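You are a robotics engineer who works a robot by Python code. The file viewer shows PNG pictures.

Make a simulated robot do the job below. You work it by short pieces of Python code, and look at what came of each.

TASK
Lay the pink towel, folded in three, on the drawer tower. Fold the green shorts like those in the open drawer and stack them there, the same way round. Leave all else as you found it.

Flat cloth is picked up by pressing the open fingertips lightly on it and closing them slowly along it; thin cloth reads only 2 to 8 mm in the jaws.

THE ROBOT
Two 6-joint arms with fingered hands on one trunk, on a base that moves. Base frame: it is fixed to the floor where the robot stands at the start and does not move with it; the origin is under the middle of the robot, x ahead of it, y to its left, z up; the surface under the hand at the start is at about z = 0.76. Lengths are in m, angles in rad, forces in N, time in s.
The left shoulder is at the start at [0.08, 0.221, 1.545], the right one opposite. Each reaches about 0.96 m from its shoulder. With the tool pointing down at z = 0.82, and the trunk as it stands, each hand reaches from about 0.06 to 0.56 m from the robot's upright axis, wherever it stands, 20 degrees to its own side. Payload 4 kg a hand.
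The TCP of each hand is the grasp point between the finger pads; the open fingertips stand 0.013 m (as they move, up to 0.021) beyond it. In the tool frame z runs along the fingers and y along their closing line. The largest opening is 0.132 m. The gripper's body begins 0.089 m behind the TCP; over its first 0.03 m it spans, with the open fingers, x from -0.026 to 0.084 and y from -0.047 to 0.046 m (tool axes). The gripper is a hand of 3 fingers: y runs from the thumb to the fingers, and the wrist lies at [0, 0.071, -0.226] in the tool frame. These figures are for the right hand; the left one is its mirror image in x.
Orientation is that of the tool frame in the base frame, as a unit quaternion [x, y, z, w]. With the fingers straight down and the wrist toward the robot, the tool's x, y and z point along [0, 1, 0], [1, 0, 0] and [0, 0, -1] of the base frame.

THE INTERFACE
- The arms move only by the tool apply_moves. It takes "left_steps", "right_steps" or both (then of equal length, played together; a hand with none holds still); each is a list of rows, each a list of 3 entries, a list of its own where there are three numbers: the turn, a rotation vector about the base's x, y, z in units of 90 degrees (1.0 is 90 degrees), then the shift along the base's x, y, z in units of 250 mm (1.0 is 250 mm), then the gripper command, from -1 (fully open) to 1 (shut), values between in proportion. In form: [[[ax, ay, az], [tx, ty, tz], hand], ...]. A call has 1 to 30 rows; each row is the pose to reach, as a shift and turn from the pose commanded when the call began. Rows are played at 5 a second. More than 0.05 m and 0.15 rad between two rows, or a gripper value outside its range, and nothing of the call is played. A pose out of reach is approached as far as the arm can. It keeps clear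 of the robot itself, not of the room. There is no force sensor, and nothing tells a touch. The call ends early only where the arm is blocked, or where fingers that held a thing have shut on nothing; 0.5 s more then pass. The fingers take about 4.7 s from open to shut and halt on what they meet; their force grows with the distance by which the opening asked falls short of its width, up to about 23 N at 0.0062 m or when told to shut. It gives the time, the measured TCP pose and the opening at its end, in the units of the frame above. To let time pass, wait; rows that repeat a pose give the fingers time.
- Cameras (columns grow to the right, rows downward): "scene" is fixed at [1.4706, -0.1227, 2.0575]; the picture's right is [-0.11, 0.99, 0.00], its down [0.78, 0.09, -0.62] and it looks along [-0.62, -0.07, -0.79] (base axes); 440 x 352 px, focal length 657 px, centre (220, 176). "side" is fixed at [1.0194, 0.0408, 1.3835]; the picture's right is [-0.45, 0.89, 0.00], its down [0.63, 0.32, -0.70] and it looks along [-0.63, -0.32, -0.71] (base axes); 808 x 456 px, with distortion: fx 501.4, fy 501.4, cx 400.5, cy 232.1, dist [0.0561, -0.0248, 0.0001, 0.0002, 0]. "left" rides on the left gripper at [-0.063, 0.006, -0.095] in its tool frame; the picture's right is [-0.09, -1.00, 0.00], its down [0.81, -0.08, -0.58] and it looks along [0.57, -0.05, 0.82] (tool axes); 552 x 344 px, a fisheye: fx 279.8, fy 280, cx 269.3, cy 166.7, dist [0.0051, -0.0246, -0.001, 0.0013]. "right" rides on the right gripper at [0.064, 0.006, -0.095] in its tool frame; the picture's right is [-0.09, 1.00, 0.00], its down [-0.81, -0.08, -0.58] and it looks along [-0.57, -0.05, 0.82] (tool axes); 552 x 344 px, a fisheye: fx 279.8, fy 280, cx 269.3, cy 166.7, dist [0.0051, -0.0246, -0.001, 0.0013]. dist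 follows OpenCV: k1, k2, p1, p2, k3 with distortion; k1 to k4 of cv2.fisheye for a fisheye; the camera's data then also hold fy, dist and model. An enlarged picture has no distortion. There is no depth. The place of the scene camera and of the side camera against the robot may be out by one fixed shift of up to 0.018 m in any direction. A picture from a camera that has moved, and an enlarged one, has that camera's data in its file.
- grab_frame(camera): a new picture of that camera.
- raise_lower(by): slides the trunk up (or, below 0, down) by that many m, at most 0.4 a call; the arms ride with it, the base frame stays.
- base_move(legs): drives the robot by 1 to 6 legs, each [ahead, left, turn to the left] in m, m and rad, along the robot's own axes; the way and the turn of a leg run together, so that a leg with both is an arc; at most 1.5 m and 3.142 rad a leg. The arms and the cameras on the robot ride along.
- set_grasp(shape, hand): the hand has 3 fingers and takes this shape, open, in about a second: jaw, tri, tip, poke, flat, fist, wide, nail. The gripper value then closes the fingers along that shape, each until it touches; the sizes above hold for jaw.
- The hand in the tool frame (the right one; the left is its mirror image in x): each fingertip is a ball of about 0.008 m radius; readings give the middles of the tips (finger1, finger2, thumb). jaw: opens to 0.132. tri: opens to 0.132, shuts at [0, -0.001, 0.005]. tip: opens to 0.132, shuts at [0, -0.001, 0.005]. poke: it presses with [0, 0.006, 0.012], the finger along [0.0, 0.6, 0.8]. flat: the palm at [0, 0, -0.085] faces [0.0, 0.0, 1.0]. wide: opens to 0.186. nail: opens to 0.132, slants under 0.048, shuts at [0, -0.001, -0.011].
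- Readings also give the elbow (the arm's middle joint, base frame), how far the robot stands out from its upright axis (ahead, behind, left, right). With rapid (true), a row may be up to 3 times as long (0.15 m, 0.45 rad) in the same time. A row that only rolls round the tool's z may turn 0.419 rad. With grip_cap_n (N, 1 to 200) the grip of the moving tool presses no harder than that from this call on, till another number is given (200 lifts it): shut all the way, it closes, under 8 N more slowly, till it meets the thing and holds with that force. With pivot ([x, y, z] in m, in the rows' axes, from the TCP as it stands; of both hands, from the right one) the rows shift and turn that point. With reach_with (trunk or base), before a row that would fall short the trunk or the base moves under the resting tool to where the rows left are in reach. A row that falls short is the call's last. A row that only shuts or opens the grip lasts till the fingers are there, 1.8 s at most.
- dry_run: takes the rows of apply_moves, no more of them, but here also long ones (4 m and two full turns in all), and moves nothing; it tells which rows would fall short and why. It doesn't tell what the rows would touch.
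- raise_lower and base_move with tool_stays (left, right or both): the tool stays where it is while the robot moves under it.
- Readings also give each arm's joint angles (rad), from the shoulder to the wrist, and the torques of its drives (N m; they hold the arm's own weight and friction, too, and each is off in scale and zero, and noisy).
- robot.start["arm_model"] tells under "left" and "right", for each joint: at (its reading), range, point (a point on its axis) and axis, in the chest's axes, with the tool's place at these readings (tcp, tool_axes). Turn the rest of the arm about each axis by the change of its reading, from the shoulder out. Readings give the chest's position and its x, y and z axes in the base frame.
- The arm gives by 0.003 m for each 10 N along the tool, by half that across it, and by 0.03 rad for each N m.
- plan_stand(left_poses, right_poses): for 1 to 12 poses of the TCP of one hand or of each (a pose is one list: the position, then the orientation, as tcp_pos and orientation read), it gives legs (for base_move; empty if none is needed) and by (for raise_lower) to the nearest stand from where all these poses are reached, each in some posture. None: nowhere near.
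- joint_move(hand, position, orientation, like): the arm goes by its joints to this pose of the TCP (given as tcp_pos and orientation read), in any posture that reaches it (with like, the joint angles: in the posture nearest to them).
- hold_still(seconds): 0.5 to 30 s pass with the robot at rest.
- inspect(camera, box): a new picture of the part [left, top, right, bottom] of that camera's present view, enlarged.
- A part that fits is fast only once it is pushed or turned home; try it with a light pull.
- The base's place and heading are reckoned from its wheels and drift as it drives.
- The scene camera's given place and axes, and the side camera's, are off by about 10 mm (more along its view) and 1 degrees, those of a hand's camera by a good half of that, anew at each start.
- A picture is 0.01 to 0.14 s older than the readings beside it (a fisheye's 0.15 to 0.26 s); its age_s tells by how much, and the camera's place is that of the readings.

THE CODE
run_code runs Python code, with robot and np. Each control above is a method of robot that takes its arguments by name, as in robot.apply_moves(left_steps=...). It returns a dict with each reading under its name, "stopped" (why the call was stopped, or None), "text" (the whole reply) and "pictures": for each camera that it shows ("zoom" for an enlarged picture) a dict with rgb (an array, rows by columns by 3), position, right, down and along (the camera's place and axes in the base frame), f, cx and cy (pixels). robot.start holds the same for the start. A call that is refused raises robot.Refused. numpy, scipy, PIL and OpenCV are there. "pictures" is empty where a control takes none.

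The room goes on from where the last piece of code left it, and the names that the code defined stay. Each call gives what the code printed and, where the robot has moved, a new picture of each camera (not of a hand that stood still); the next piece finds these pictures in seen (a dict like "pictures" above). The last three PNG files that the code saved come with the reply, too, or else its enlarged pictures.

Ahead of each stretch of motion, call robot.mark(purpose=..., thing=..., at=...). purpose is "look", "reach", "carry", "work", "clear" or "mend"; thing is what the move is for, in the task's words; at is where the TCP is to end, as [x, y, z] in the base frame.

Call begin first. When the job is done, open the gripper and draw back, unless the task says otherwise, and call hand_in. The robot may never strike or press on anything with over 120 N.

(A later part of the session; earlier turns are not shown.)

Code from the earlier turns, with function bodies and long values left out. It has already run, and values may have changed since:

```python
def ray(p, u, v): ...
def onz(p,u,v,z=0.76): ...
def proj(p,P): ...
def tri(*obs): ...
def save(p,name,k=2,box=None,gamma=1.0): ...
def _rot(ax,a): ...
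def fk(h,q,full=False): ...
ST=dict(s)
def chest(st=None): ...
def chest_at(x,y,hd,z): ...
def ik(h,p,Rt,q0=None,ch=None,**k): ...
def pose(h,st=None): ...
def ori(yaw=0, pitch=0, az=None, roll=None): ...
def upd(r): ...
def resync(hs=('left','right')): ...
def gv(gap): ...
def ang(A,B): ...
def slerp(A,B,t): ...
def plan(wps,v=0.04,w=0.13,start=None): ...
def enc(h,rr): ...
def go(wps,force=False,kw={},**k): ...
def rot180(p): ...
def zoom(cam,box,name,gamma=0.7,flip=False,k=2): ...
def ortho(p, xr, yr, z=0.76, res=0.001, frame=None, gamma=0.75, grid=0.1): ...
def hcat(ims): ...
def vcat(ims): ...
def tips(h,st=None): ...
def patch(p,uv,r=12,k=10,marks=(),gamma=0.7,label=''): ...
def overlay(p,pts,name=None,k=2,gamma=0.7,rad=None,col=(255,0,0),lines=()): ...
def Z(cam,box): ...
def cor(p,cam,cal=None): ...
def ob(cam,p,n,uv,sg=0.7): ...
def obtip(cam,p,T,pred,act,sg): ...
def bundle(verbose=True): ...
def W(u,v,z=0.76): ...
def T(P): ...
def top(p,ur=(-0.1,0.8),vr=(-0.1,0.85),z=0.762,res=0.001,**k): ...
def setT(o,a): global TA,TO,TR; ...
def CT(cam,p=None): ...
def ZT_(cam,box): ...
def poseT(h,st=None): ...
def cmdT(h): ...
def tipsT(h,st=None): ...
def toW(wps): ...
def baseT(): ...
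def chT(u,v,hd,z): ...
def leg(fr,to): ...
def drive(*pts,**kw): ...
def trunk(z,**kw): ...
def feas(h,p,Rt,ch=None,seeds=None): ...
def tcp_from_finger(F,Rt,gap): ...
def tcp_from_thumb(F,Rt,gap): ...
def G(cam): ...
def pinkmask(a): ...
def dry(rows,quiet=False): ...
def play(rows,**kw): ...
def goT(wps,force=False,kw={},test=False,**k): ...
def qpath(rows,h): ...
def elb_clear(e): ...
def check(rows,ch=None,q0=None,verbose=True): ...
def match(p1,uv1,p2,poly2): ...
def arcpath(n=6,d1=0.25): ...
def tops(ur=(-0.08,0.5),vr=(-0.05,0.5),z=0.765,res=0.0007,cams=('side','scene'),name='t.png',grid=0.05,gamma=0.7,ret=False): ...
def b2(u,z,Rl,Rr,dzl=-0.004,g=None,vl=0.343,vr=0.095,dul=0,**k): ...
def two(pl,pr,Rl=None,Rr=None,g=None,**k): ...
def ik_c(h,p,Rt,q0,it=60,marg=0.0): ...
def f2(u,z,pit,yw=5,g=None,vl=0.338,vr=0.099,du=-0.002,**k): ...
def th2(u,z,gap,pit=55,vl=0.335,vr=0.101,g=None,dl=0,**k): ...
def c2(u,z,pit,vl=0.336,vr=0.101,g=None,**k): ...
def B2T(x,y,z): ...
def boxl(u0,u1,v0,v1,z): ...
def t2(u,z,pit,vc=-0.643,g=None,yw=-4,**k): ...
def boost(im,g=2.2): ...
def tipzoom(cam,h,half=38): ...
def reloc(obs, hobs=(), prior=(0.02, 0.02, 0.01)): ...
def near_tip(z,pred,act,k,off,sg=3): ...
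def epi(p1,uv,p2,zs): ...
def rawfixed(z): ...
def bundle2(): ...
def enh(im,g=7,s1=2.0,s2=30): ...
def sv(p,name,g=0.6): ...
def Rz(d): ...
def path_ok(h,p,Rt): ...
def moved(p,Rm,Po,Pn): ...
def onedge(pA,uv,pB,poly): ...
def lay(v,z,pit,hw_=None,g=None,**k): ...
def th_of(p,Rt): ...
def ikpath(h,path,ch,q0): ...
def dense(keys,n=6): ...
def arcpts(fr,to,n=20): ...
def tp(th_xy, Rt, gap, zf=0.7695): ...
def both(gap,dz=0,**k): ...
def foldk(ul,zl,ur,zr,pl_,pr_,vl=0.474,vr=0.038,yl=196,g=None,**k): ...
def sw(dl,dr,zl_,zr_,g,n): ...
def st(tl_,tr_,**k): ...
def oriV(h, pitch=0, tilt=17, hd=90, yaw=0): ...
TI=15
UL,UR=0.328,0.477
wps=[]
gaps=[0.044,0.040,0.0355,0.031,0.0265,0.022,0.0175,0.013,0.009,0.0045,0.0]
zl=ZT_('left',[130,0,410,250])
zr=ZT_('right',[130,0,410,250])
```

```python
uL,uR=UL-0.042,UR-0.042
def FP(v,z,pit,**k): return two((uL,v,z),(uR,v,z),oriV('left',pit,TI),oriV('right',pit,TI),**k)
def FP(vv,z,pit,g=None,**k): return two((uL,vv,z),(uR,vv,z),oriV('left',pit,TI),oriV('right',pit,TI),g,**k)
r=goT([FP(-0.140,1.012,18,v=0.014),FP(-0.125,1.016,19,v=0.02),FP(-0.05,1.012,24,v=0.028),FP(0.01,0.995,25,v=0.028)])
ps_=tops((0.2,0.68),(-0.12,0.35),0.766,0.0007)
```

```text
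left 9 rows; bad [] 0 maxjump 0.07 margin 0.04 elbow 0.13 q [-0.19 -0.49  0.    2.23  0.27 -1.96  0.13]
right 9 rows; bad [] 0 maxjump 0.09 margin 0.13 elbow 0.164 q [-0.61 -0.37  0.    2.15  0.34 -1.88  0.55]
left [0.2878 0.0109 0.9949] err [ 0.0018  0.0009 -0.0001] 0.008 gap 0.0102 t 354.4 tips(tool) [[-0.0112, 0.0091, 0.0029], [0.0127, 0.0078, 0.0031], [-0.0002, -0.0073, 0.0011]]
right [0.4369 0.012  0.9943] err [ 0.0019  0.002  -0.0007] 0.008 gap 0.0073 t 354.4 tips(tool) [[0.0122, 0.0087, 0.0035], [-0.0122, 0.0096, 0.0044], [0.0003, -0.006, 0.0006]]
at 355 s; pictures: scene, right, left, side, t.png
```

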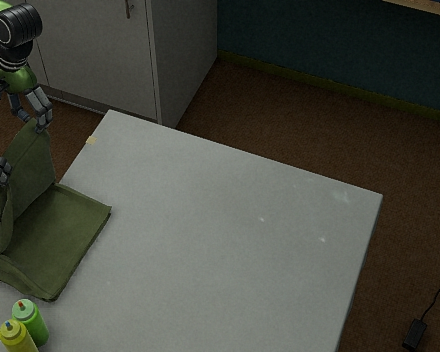

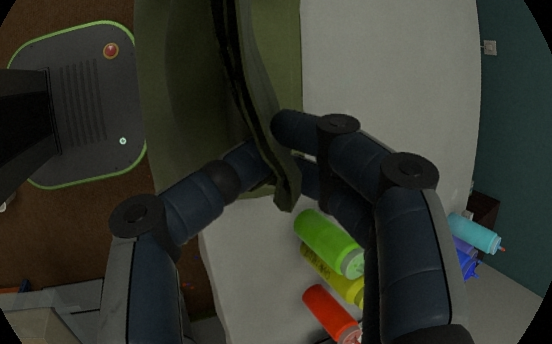

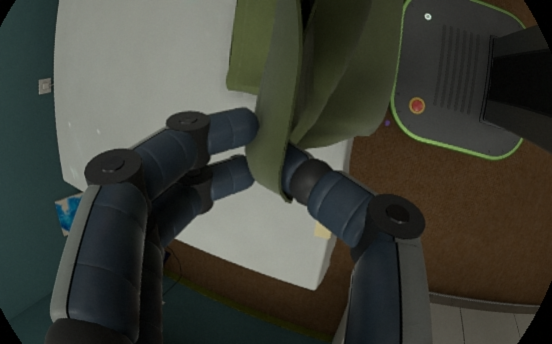

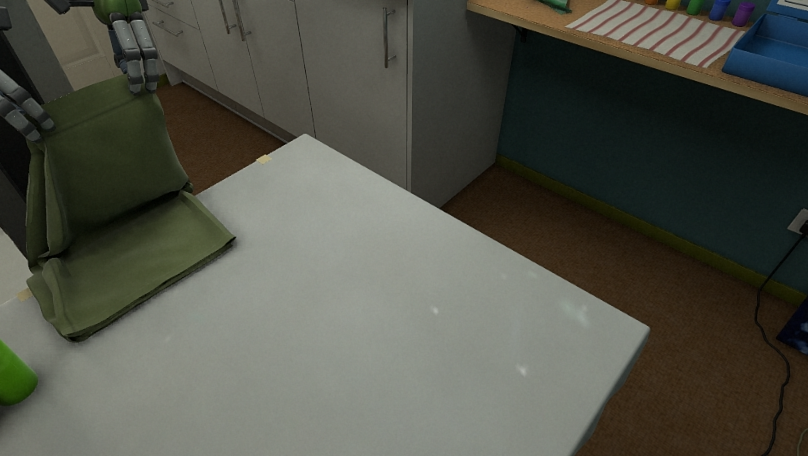

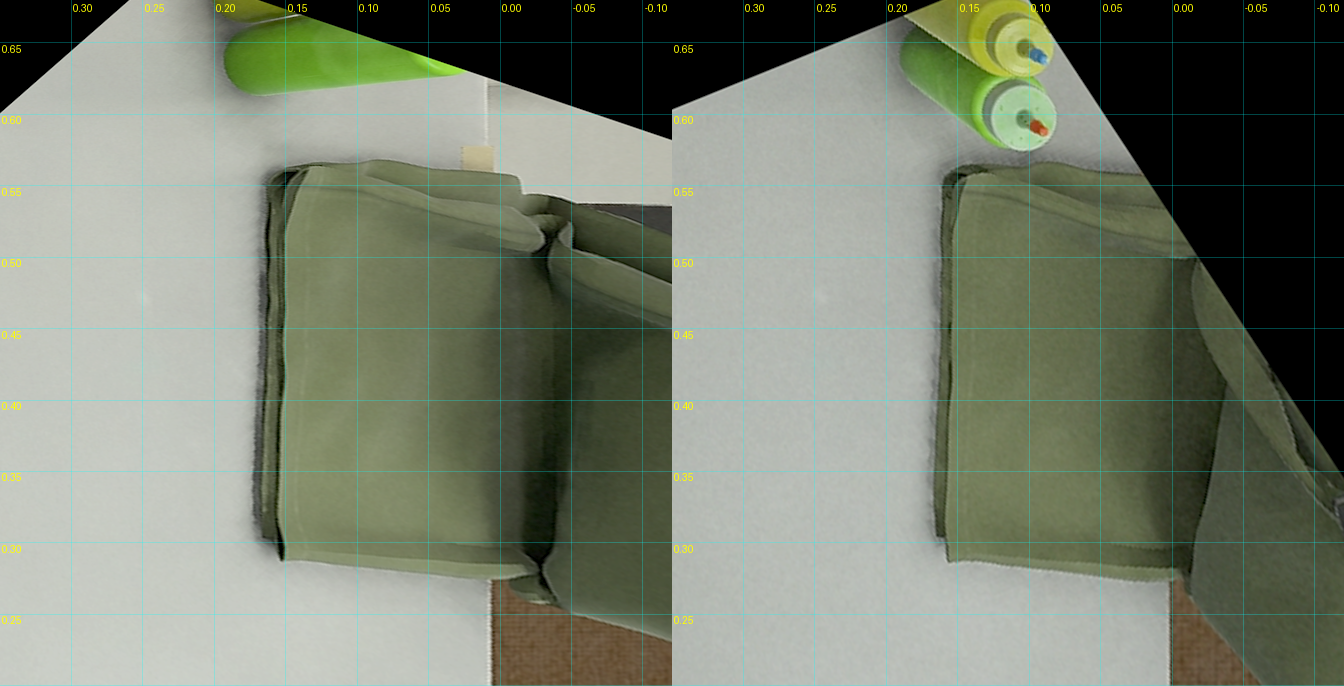

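```python
r=goT([FP(0.08,0.952,23,v=0.028),FP(0.138,0.885,17,v=0.028),FP(0.170,0.822,10,v=0.024),FP(0.178,0.795,7,v=0.014)])
ps_=tops((0.2,0.68),(-0.12,0.35),0.775,0.0007)
zl=ZT_('left',[130,0,470,280]); zr=ZT_('right',[80,0,420,280])
hcat([overlay(zl,[],k=1.5,gamma=0.5),overlay(zr,[],k=1.5,gamma=0.5)]).save('z.png')
hcat([overlay(ZT_('side',[0,150,300,400]),[],k=1.3,gamma=0.6),overlay(ZT_('scene',[0,150,175,330]),[],k=1.7,gamma=0.6)]).save('s.png')
```

```text
left 13 rows; bad [] 0 maxjump 0.18 margin 0.04 elbow 0.123 q [-0.08  0.29  0.    0.83  0.25 -1.7  -0.06]
right 13 rows; bad [] 0 maxjump 0.19 margin 0.12 elbow 0.151 q [-0.31  0.39  0.    0.68  0.36 -1.58  0.1 ]
left [0.2878 0.18   0.7944] err [ 0.0018  0.002  -0.0006] 0.003 gap 0.0102 t 358.5 tips(tool) [[-0.0126, 0.0081, 0.0032], [0.0127, 0.0078, 0.0031], [-0.0002, -0.0073, 0.0011]]
right [0.4375 0.1791 0.7942] err [ 0.0025  0.0011 -0.0008] 0.002 gap 0.005 t 358.5 tips(tool) [[0.0114, 0.0079, 0.0049], [-0.0122, 0.0096, 0.0044], [0.0001, -0.0064, 0.0021]]
at 359 s; pictures: scene, right, left, side, t.png, z.png, s.png
```

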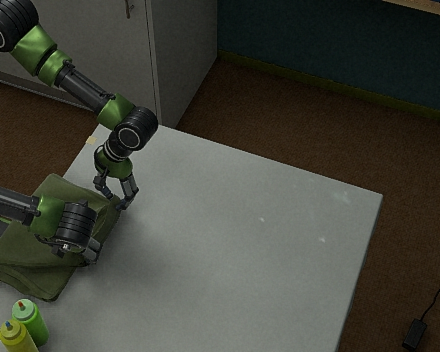

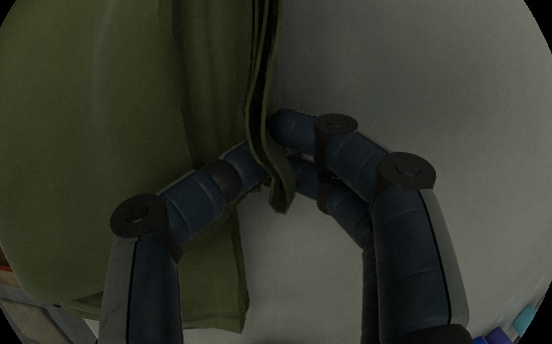

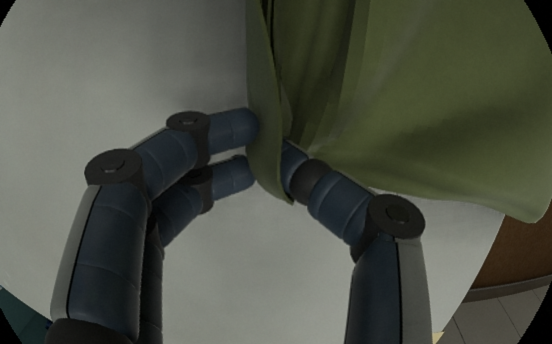

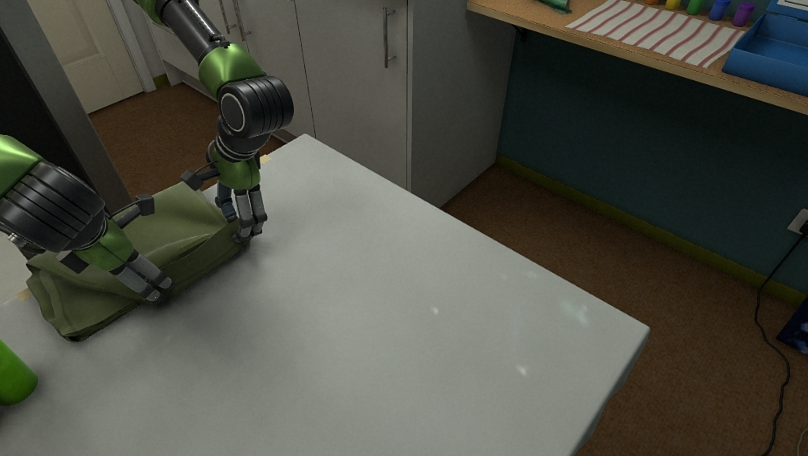

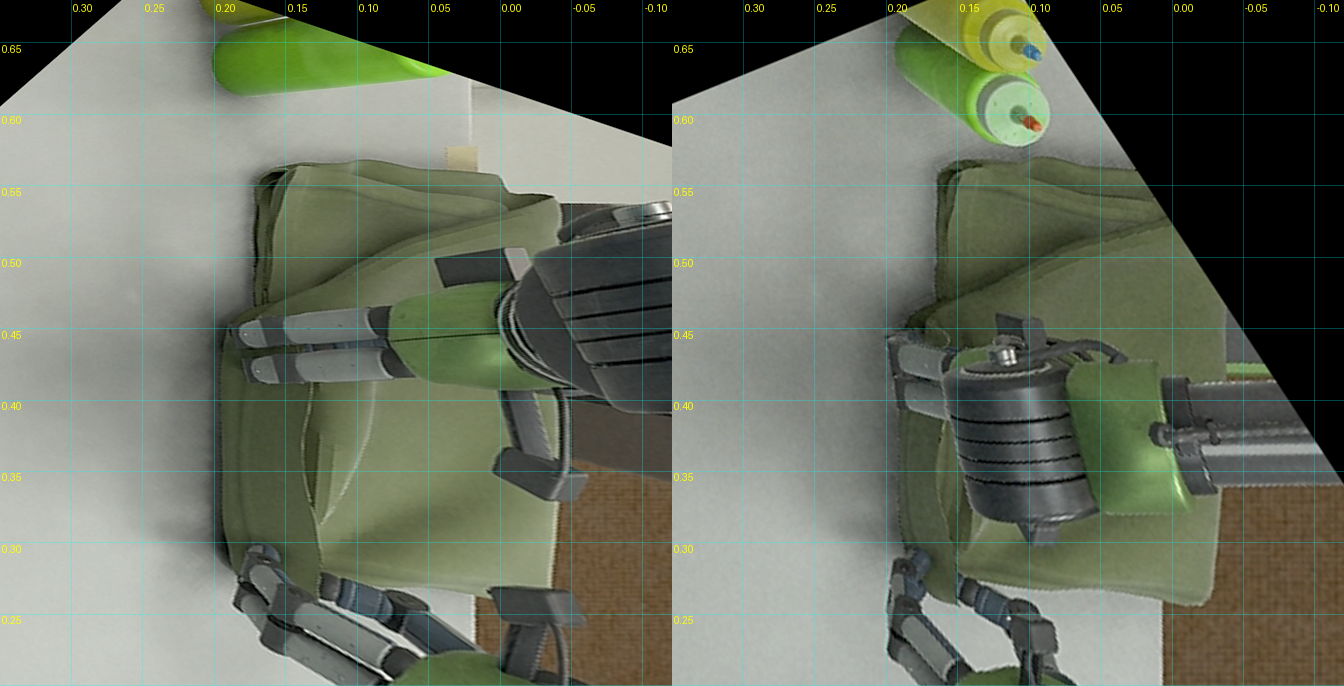

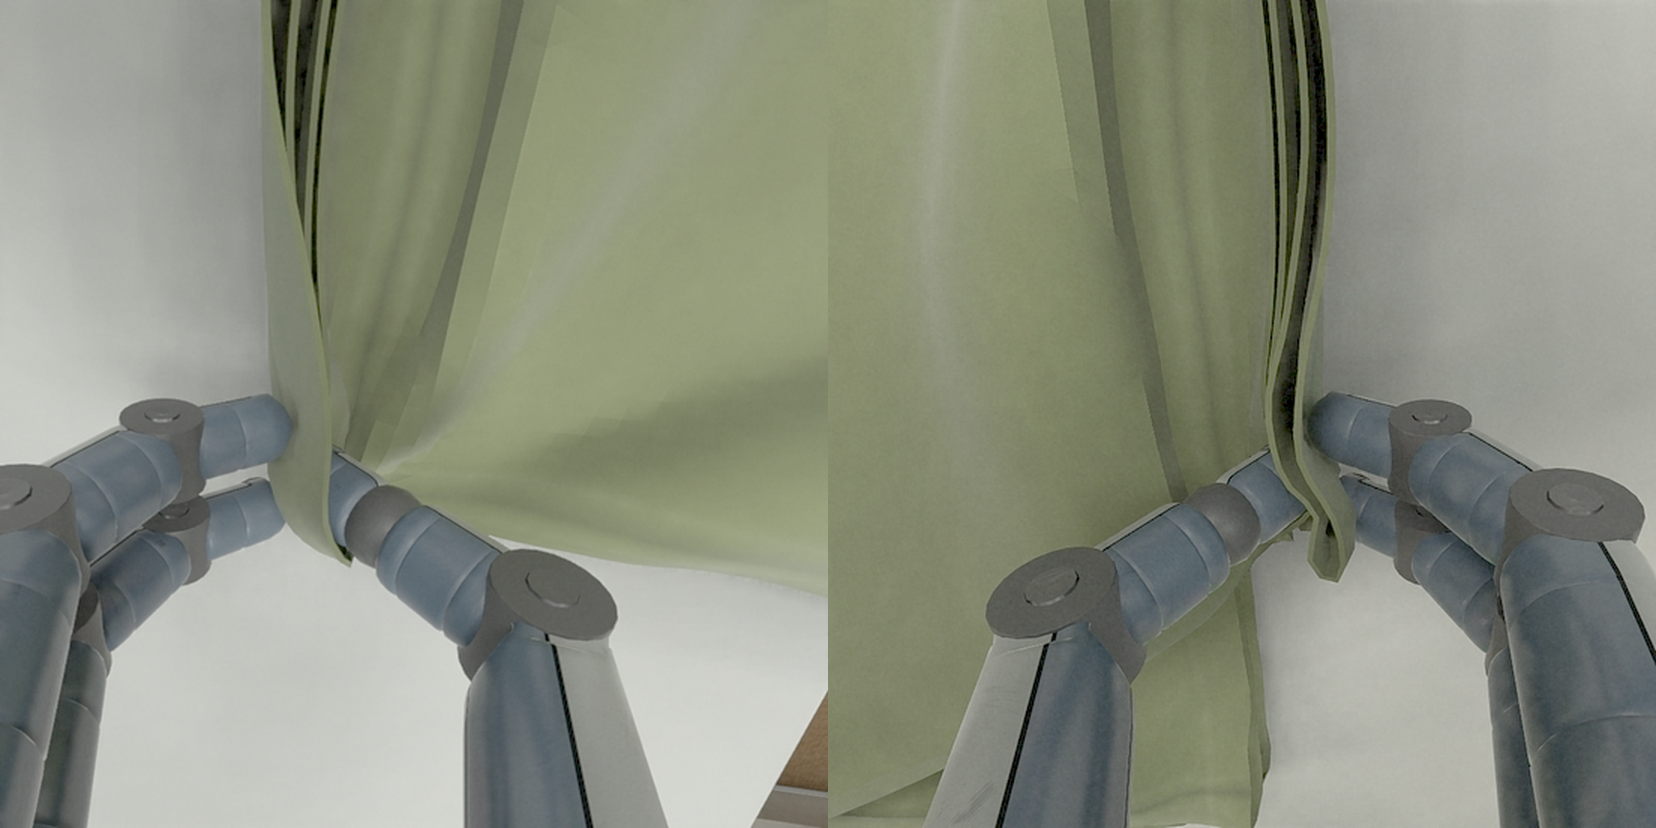

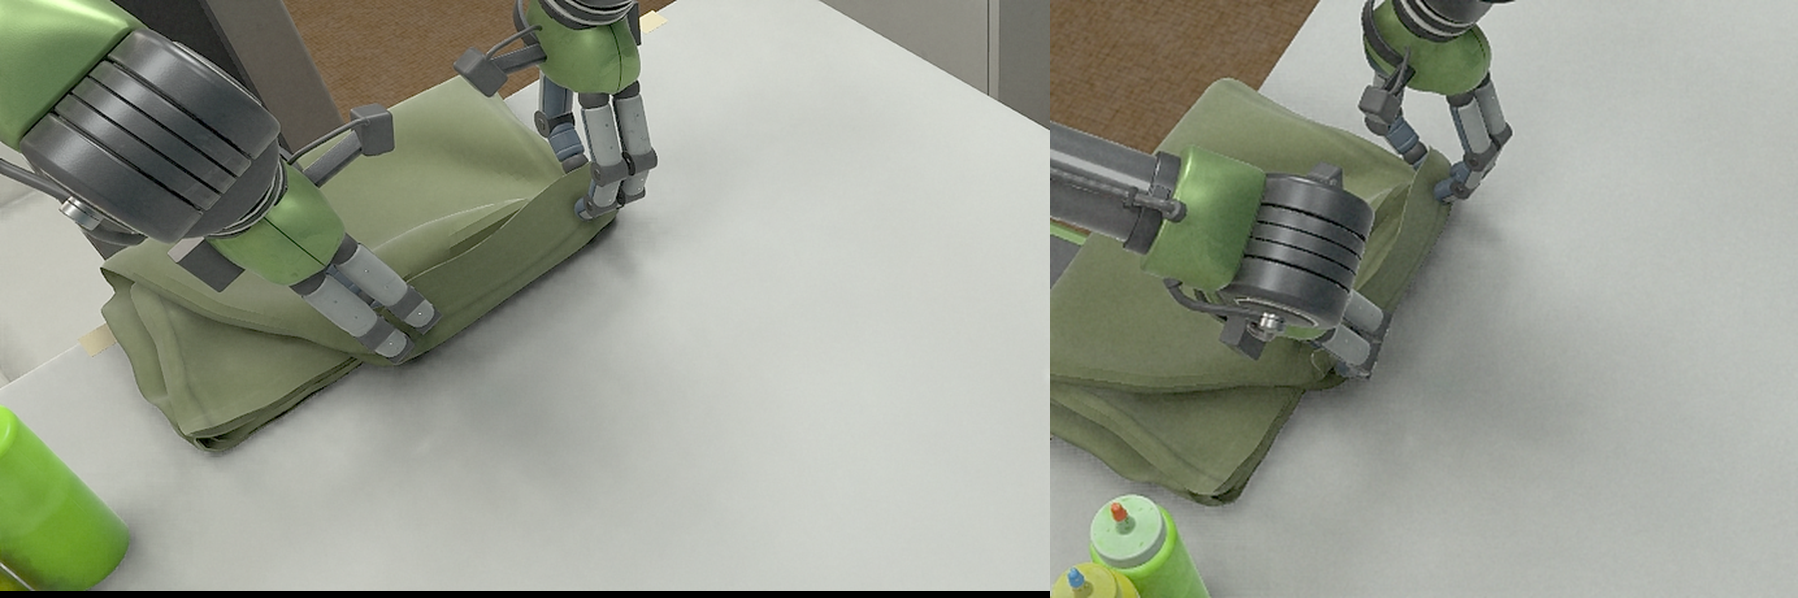

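```python
def TH(vv,z,pit,gap,**k):
    a,b_=oriV('left',pit,TI),oriV('right',pit,TI)
    return two(tcp_from_thumb((uL,vv,z),a,gap),tcp_from_thumb((uR,vv,z),b_,gap),a,b_,gv(gap),**k)
print(tipsT('left')[2],tipsT('right')[2])
robot.mark(purpose='clear',thing='green shorts (waistband)',at=W(uR,0.24,0.85).tolist())
wps=[TH(0.171,0.790,9,0.016,n=3),TH(0.172,0.787,12,0.032,n=3),TH(0.182,0.784,15,0.042,n=2),TH(0.222,0.783,21,0.042,v=0.012),TH(0.228,0.80,23,0.042,n=2),TH(0.20,0.855,27,0.045,v=0.03)]
r=goT(wps)
ps_=tops((0.2,0.68),(-0.12,0.35),0.775,0.0007)
zl=ZT_('left',[130,0,470,280]); zr=ZT_('right',[80,0,420,280])
hcat([overlay(zl,[],k=1.5,gamma=0.5),overlay(zr,[],k=1.5,gamma=0.5)]).save('z.png')
hcat([overlay(ZT_('side',[0,150,300,400]),[],k=1.3,gamma=0.6),overlay(ZT_('scene',[0,150,175,330]),[],k=1.7,gamma=0.6)]).save('s.png')
```

```text
[0.2883 0.1728 0.7925] [0.4368 0.173  0.7914]
left 17 rows; bad [] 0 maxjump 0.17 margin 0.31 elbow 0.221 q [-0.09  0.08  0.    1.37  0.22 -1.67 -0.05]
right 17 rows; bad [] 0 maxjump 0.19 margin 0.41 elbow 0.23 q [-0.33  0.15  0.    1.28  0.27 -1.59  0.16]
left [0.2875 0.2266 0.8723] err [ 0.0024  0.0001 -0.    ] 0.006 gap 0.0429 t 363.2 tips(tool) [[-0.0124, 0.0301, 0.0059], [0.0118, 0.0302, 0.0046], [0.0, -0.03, 0.0043]]
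right [0.4382 0.228  0.8718] err [ 0.0023  0.0015 -0.0005] 0.008 gap 0.0442 t 363.2 tips(tool) [[0.0118, 0.0306, 0.0046], [-0.0117, 0.0305, 0.0044], [0.0003, -0.0313, 0.0044]]
at 363 s; pictures: scene, right, left, side, t.png, z.png, s.png
```

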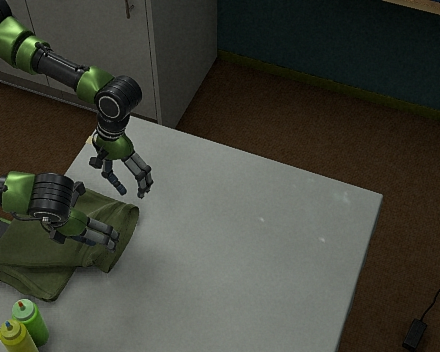

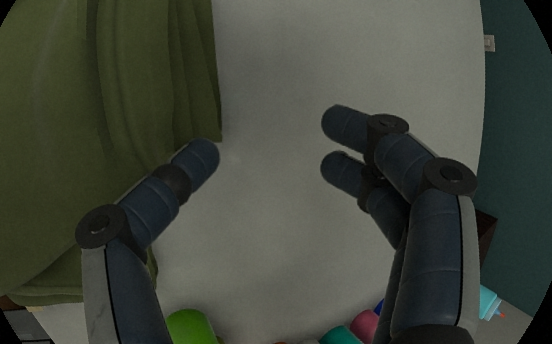

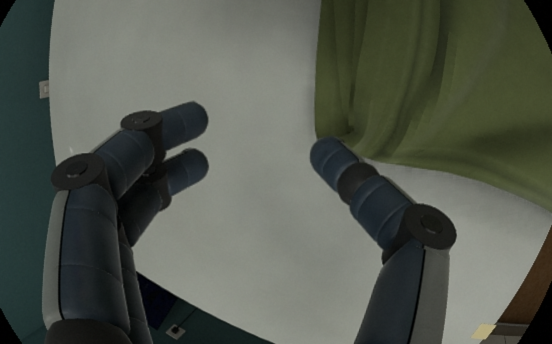

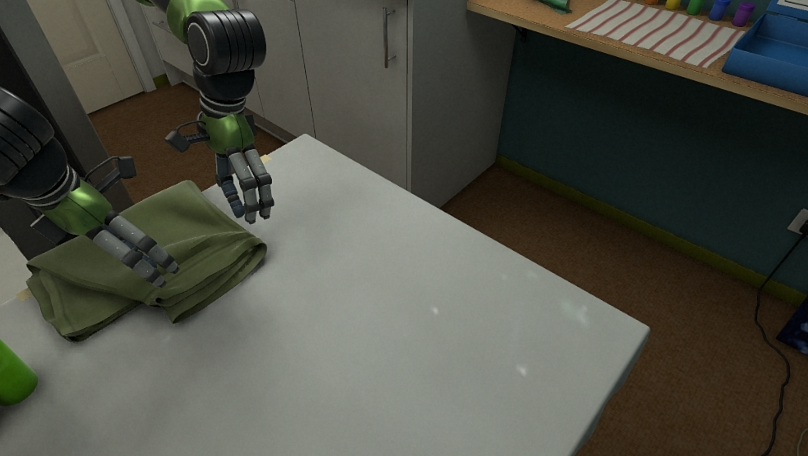

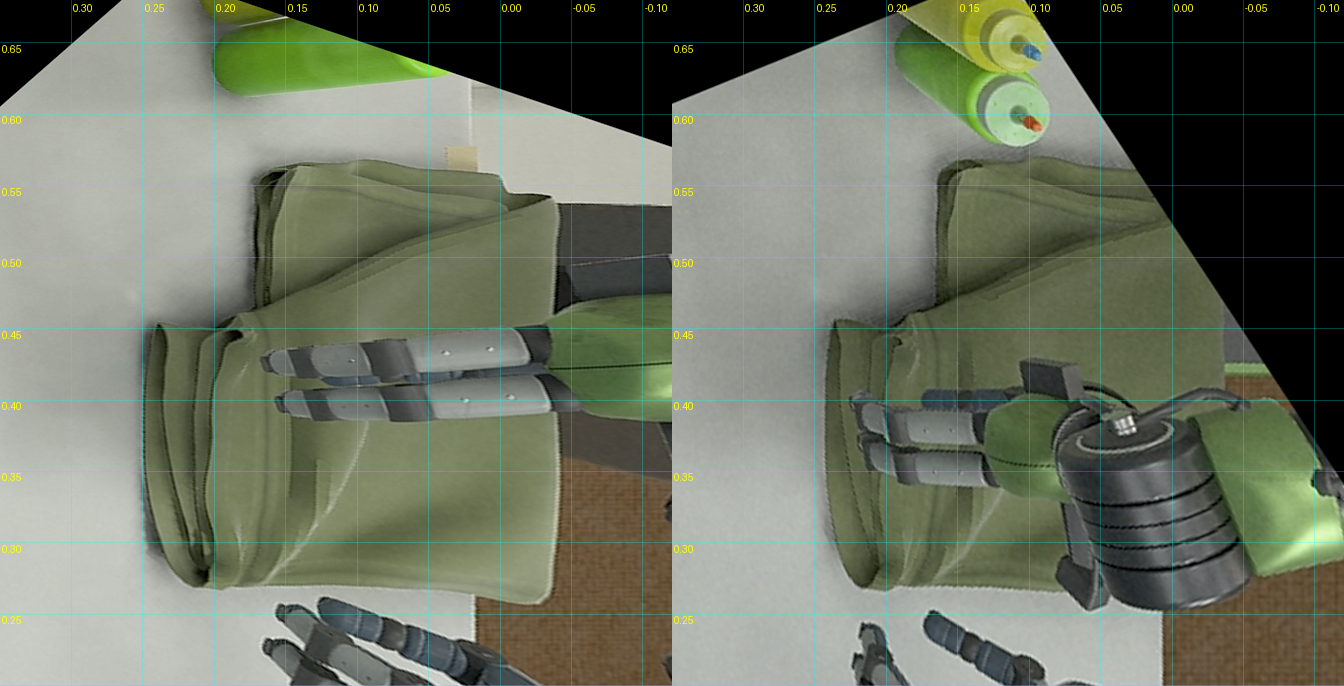

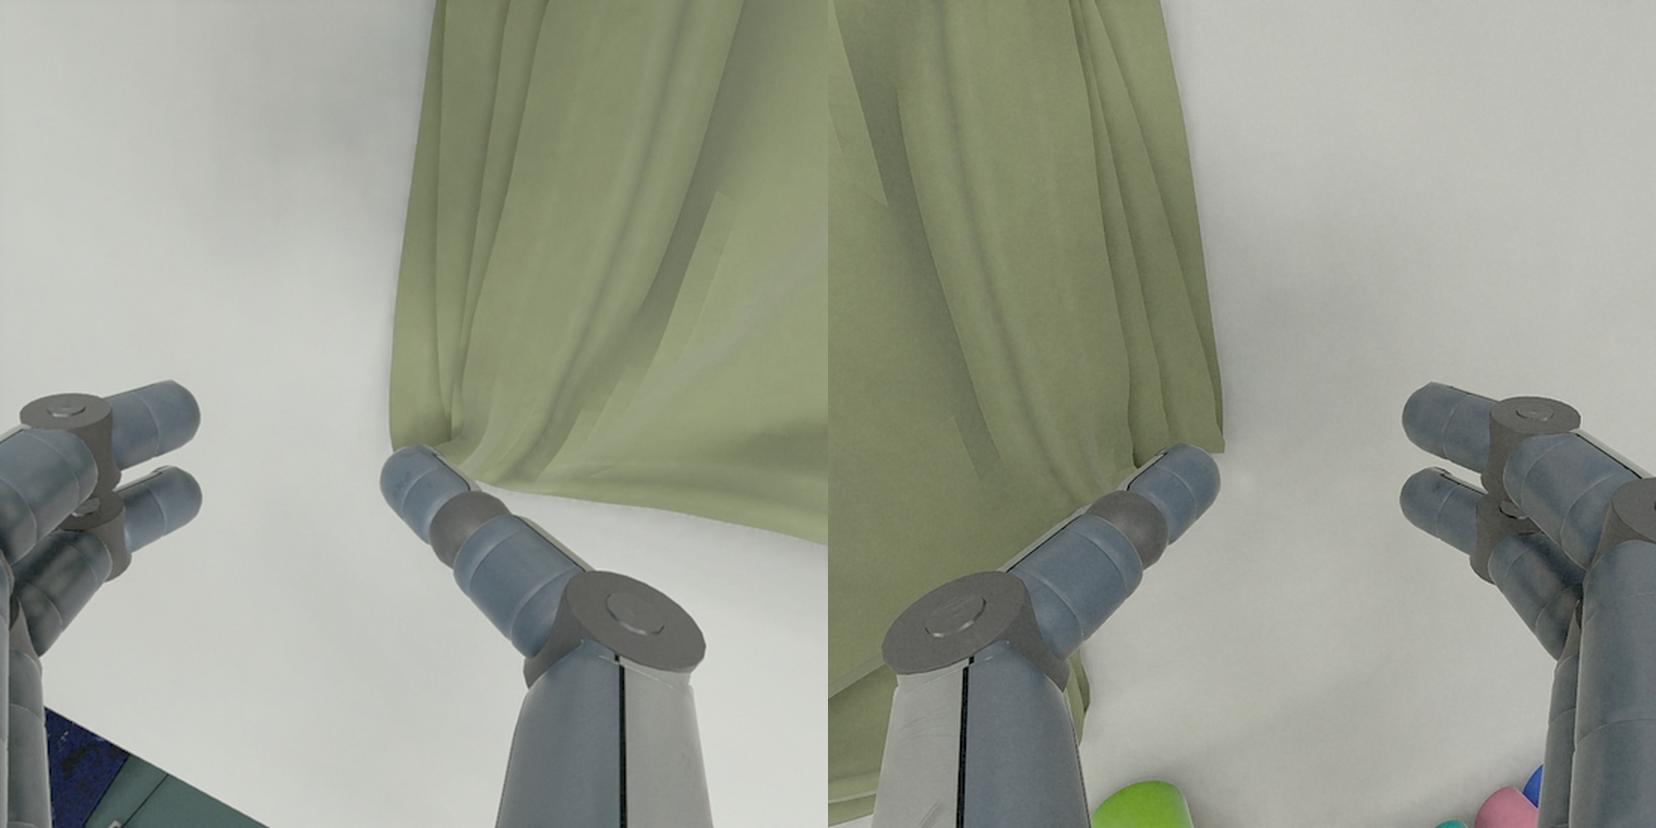

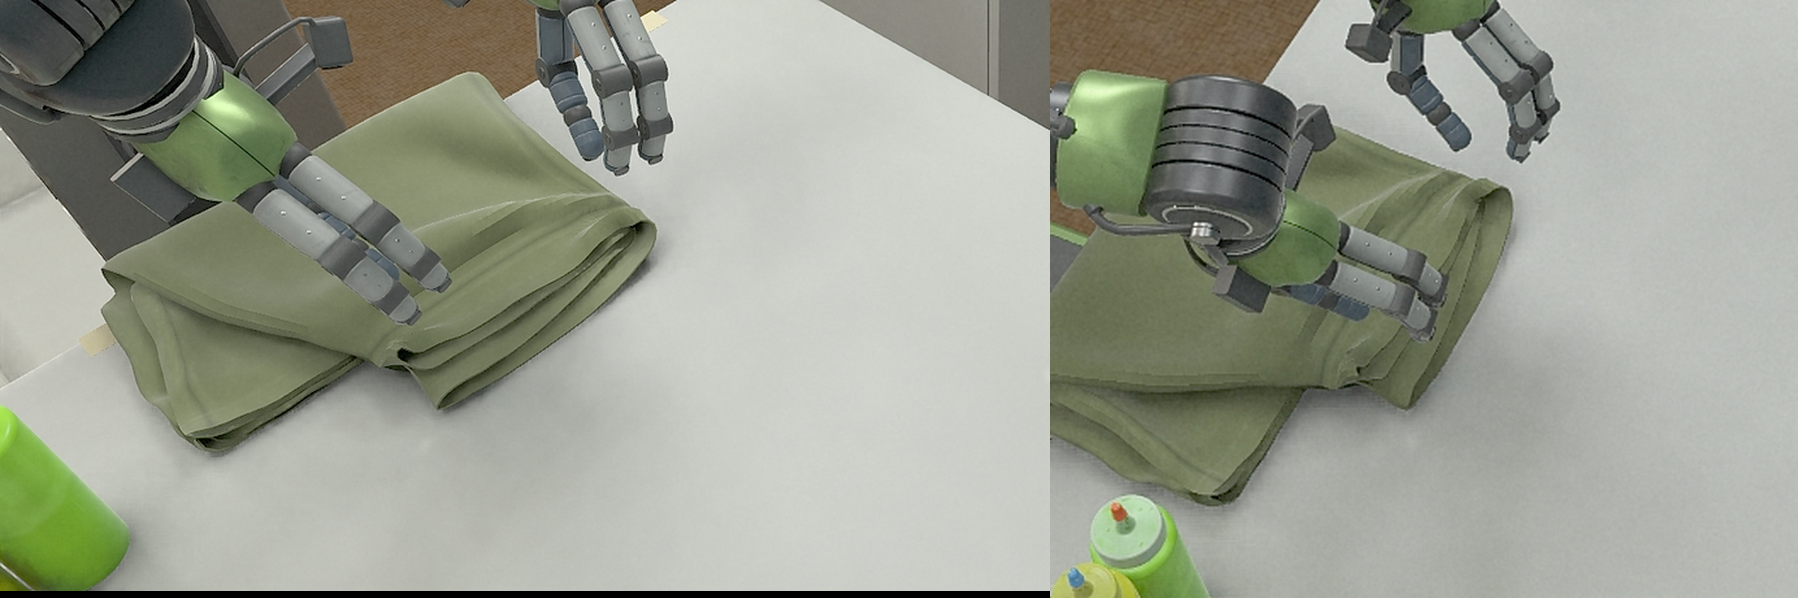

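```python
zs1=ZT_('side',[150,160,230,225]); zc1=ZT_('scene',[25,160,90,212]); zs2=ZT_('side',[5,235,85,310])
hcat([overlay(zs1,[],k=0.9,gamma=0.55),overlay(zc1,[],k=1.15,gamma=0.55),overlay(zs2,[],k=0.9,gamma=0.55)]).save('z.png')
print(zs1['rgb'].shape,zc1['rgb'].shape)
b=baseT(); print(b)
HL,HR=0.30,0.503
for bv in (b[1],-0.34):
  for cz in (1.55,1.48,1.42):
    ch=chT(b[0],bv,b[2],cz)
    for pit in (45,60):
      for h,u0 in (('left',HL),('right',HR)):
        Rp=oriV(h,pit,2)
        keys=[poseT(h),(tcp_from_thumb((u0,-0.05,0.83),Rp,0.055),Rp),(tcp_from_thumb((u0,-0.065,0.745),Rp,0.055),Rp),(tcp_from_thumb((u0,0.0,0.777),Rp,0.01),Rp),((u0,0.06,0.92),oriV(h,40,2)),((u0,0.10,1.05),oriV(h,40,2))]
        print(round(bv,2),cz,pit,h,ikpath(h,dense(keys),ch,ST[h+'_joint angles']),feas(h,*keys[2],ch)[2])
```

```text
(455, 808, 3) (352, 440, 3)
[ 0.4074 -0.294  89.6307]
-0.29 1.55 45 left (0, 0.09, 0.137, 0.37, array([-0.1 ,  0.09,  0.  ,  1.35,  0.22, -1.66, -0.04]), array([-0.44, -0.34,  0.  ,  2.26,  0.03, -1.92,  0.44])) [-1.05 -0.49  0.    1.48 -0.08 -0.93  1.07]
-0.29 1.55 45 right (0, 0.09, 0.149, 0.3, array([-0.31,  0.15,  0.  ,  1.27,  0.27, -1.6 ,  0.14]), array([-0.48, -0.32,  0.  ,  2.25,  0.03, -1.92,  0.46])) [-1.08 -0.47  0.    1.47 -0.07 -0.94  1.09]
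-0.29 1.55 60 left (0, 0.09, 0.139, 0.64, array([-0.1 ,  0.09,  0.  ,  1.35,  0.22, -1.66, -0.04]), array([-0.44, -0.34,  0.  ,  2.26,  0.03, -1.92,  0.44])) [-1.55 -0.47  0.    1.35 -0.45 -0.9   1.81]
-0.29 1.55 60 right (0, 0.09, 0.149, 0.54, array([-0.31,  0.15,  0.  ,  1.27,  0.27, -1.6 ,  0.14]), array([-0.48, -0.32,  0.  ,  2.25,  0.03, -1.92,  0.46])) [-1.54 -0.44  0.    1.34 -0.44 -0.9   1.79]
-0.29 1.48 45 left (2, 0.0, 0.137, 0.35, array([-0.1 ,  0.06,  0.  ,  1.59,  0.23, -1.87,  0.01]), array([-0.45, -0.34,  0.  ,  2.42,  0.02, -2.01,  0.44])) [-1.05 -0.6   0.    1.77 -0.07 -1.12  1.06]
-0.29 1.48 45 right (2, 0.0, 0.148, 0.28, array([-0.31,  0.12,  0.  ,  1.51,  0.28, -1.8 ,  0.2 ]), array([-0.49, -0.32,  0.  ,  2.4 ,  0.02, -2.01,  0.47])) [-1.08 -0.57  0.    1.76 -0.07 -1.13  1.08]
-0.29 1.48 60 left (2, 0.0, 0.136, 0.61, array([-0.1 ,  0.06,  0.  ,  1.59,  0.23, -1.87,  0.01]), array([-0.45, -0.34,  0.  ,  2.42,  0.02, -2.01,  0.44])) [-1.55 -0.59  0.    1.67 -0.39 -1.08  1.71]
-0.29 1.48 60 right (2, 0.0, 0.149, 0.51, array([-0.31,  0.12,  0.  ,  1.51,  0.28, -1.8 ,  0.2 ]), array([-0.49, -0.32,  0.  ,  2.4 ,  0.02, -2.01,  0.47])) [-1.54 -0.57  0.    1.66 -0.39 -1.08  1.69]
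-0.29 1.42 45 left (6, 0.0, 0.137, 0.34, array([-0.11,  0.06,  0.  ,  1.75,  0.25, -2.01,  0.05]), array([-0.46, -0.37,  0.  ,  2.54,  0.01, -2.01,  0.44])) [-1.05 -0.66  0.    1.99 -0.06 -1.27  1.05]
-0.29 1.42 45 right (5, 0.0, 0.148, 0.27, array([-0.31,  0.13,  0.  ,  1.68,  0.3 , -1.97,  0.25]), array([-0.5 , -0.35,  0.  ,  2.52,  0.01, -2.01,  0.47])) [-1.08 -0.64  0.    1.98 -0.06 -1.28  1.06]
-0.29 1.42 60 left (6, 0.0, 0.136, 0.58, array([-0.11,  0.06,  0.  ,  1.75,  0.25, -2.01,  0.05]), array([-0.46, -0.37,  0.  ,  2.54,  0.01, -2.01,  0.44])) [-1.54 -0.67  0.    1.9  -0.37 -1.22  1.65]
-0.29 1.42 60 right (5, 0.0, 0.15, 0.49, array([-0.31,  0.13,  0.  ,  1.68,  0.3 , -1.97,  0.25]), array([-0.5 , -0.35,  0.  ,  2.52,  0.01, -2.01,  0.47])) [-1.54 -0.65  0.    1.89 -0.37 -1.22  1.63]
-0.34 1.55 45 left (0, 0.06, 0.141, 0.26, array([-0.09,  0.22,  0.  ,  1.18,  0.22, -1.63, -0.06]), array([-0.37, -0.22,  0.  ,  2.17,  0.03, -1.94,  0.37])) [-0.78 -0.43  0.    1.45 -0.05 -0.94  0.79]
-0.34 1.55 45 right (0, 0.06, 0.146, 0.21, array([-0.28,  0.29,  0.  ,  1.08,  0.27, -1.55,  0.1 ]), array([-0.41, -0.2 ,  0.  ,  2.15,  0.03, -1.94,  0.39])) [-0.82 -0.41  0.    1.44 -0.05 -0.95  0.82]
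-0.34 1.55 60 left (0, 0.06, 0.139, 0.52, array([-0.09,  0.22,  0.  ,  1.18,  0.22, -1.63, -0.06]), array([-0.37, -0.22,  0.  ,  2.17,  0.03, -1.94,  0.37])) [-1.14 -0.44  0.    1.34 -0.44 -0.78  1.42]
-0.34 1.55 60 right (0, 0.06, 0.146, 0.44, array([-0.28,  0.29,  0.  ,  1.08,  0.27, -1.55,  0.1 ]), array([-0.41, -0.2 ,  0.  ,  2.15,  0.03, -1.94,  0.39])) [-1.17 -0.42  0.    1.33 -0.44 -0.79  1.43]
-0.34 1.48 45 left (2, 0.0, 0.142, 0.25, array([-0.09,  0.19,  0.  ,  1.43,  0.23, -1.84, -0.01]), array([-0.38, -0.22,  0.  ,  2.32,  0.02, -2.01,  0.37])) [-0.78 -0.53  0.    1.74 -0.05 -1.14  0.78]
-0.34 1.48 45 right (2, 0.0, 0.147, 0.2, array([-0.28,  0.25,  0.  ,  1.35,  0.27, -1.77,  0.16]), array([-0.42, -0.21,  0.  ,  2.3 ,  0.02, -2.01,  0.4 ])) [-0.82 -0.51  0.    1.73 -0.05 -1.15  0.81]
-0.34 1.48 60 left (2, 0.0, 0.136, 0.48, array([-0.09,  0.19,  0.  ,  1.43,  0.23, -1.84, -0.01]), array([-0.38, -0.22,  0.  ,  2.32,  0.02, -2.01,  0.37])) [-1.14 -0.57  0.    1.66 -0.37 -0.96  1.32]
-0.34 1.48 60 right (2, 0.0, 0.147, 0.4, array([-0.28,  0.25,  0.  ,  1.35,  0.27, -1.77,  0.16]), array([-0.42, -0.21,  0.  ,  2.3 ,  0.02, -2.01,  0.4 ])) [-1.17 -0.54  0.    1.65 -0.37 -0.97  1.33]
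-0.34 1.42 45 left (5, 0.0, 0.142, 0.23, array([-0.09,  0.19,  0.  ,  1.6 ,  0.24, -2.01,  0.03]), array([-0.38, -0.24,  0.  ,  2.43,  0.01, -2.01,  0.37])) [-0.78 -0.59  0.    1.96 -0.04 -1.29  0.77]
-0.34 1.42 45 right (5, 0.0, 0.147, 0.18, array([-0.28,  0.25,  0.  ,  1.52,  0.29, -1.94,  0.21]), array([-0.42, -0.23,  0.  ,  2.41,  0.02, -2.01,  0.4 ])) [-0.82 -0.57  0.    1.95 -0.04 -1.3   0.8 ]
-0.34 1.42 60 left (5, 0.0, 0.136, 0.44, array([-0.09,  0.19,  0.  ,  1.6 ,  0.24, -2.01,  0.03]), array([-0.38, -0.24,  0.  ,  2.43,  0.01, -2.01,  0.37])) [-1.14 -0.64  0.    1.89 -0.34 -1.1   1.25]
-0.34 1.42 60 right (5, 0.0, 0.147, 0.37, array([-0.28,  0.25,  0.  ,  1.52,  0.29, -1.94,  0.21]), array([-0.42, -0.23,  0.  ,  2.41,  0.02, -2.01,  0.4 ])) [-1.17 -0.62  0.    1.88 -0.34 -1.11  1.26]
at 363 s; pictures: z.png
```

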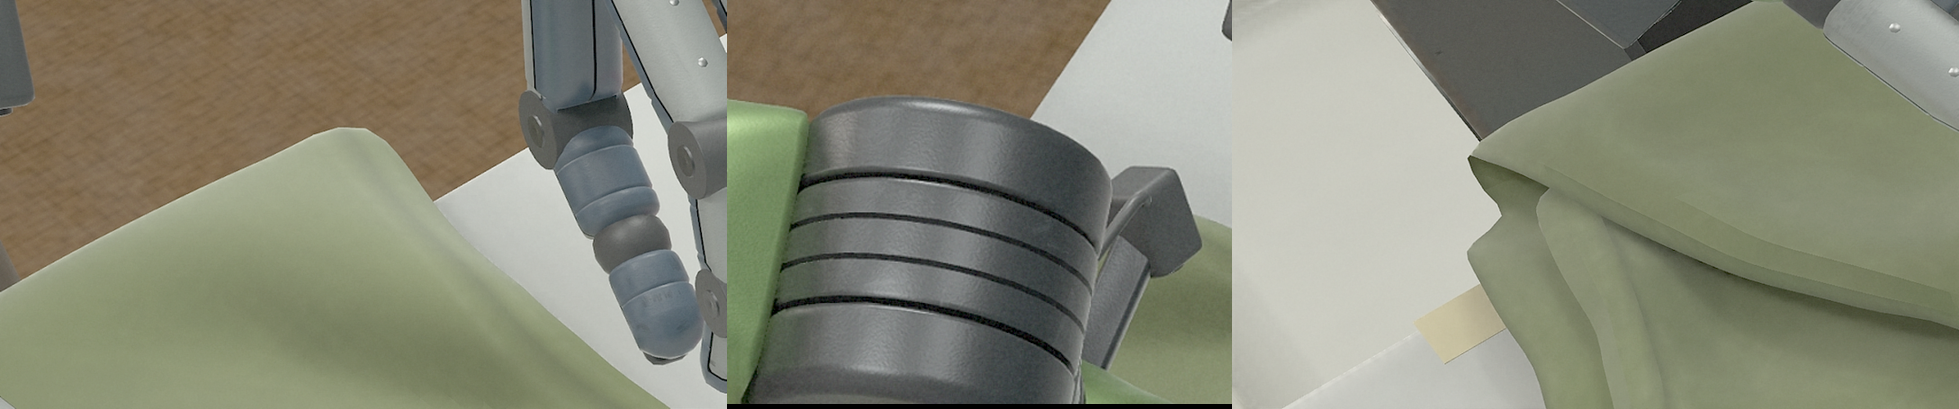

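```python
HL,HR=0.298,0.503
def PK(vv,z,pit,gap,gcmd=None,**k):
    a,b_=oriV('left',pit,3),oriV('right',pit,3)
    return two(tcp_from_thumb((HL,vv,z),a,gap),tcp_from_thumb((HR,vv,z),b_,gap),a,b_,gv(gap) if gcmd is None else gcmd,**k)
robot.mark(purpose='reach',thing='green shorts (crease)',at=W(HR,0.012,0.785).tolist())
r=goT([PK(0.02,0.845,40,0.062,v=0.035),PK(-0.05,0.825,47,0.065,v=0.03),PK(-0.066,0.795,50,0.065,v=0.02),PK(-0.066,0.768,50,0.065,v=0.015)])
print(tipsT('left'),tipsT('right'))
pl=G('left');pr=G('right')
edge=[[(0.1,-0.003,0.76),(0.7,-0.003,0.76)]]
zl=ZT_('left',[100,0,420,260]); zr=ZT_('right',[130,0,450,260])
hcat([overlay(zl,[],k=1.5,gamma=0.5,lines=edge),overlay(zr,[],k=1.5,gamma=0.5,lines=edge)]).save('z.png')
ps_=tops((0.2,0.68),(-0.12,0.35),0.775,0.0007)
```

```text
left 13 rows; bad [] 0 maxjump 0.21 margin 0.37 elbow 0.138 q [-1.16 -0.56  0.    1.58 -0.18 -0.93  1.24]
right 13 rows; bad [] 0 maxjump 0.2 margin 0.43 elbow 0.148 q [-1.21 -0.52  0.    1.56 -0.18 -0.95  1.26]
left [ 0.2996 -0.0412  0.8021] err [0.0018 0.0008 0.0001] 0.006 gap 0.0644 t 367.0 tips(tool) [[-0.0121, 0.0402, 0.0059], [0.0122, 0.0401, 0.0054], [-0.0011, -0.0408, 0.0039]]
right [ 0.5057 -0.0411  0.802 ] err [ 0.0025  0.0009 -0.    ] 0.005 gap 0.0644 t 367.0 tips(tool) [[0.0119, 0.0398, 0.0052], [-0.0117, 0.0399, 0.0051], [-0.0004, -0.0412, 0.0046]]
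[[ 0.3119 -0.0113  0.8295]
 [ 0.2876 -0.0109  0.829 ]
 [ 0.301  -0.0645  0.7684]] [[ 0.4934 -0.0119  0.8294]
 [ 0.517  -0.0109  0.8288]
 [ 0.5059 -0.0642  0.7676]]
at 367 s; pictures: scene, right, left, side, z.png, t.png
```

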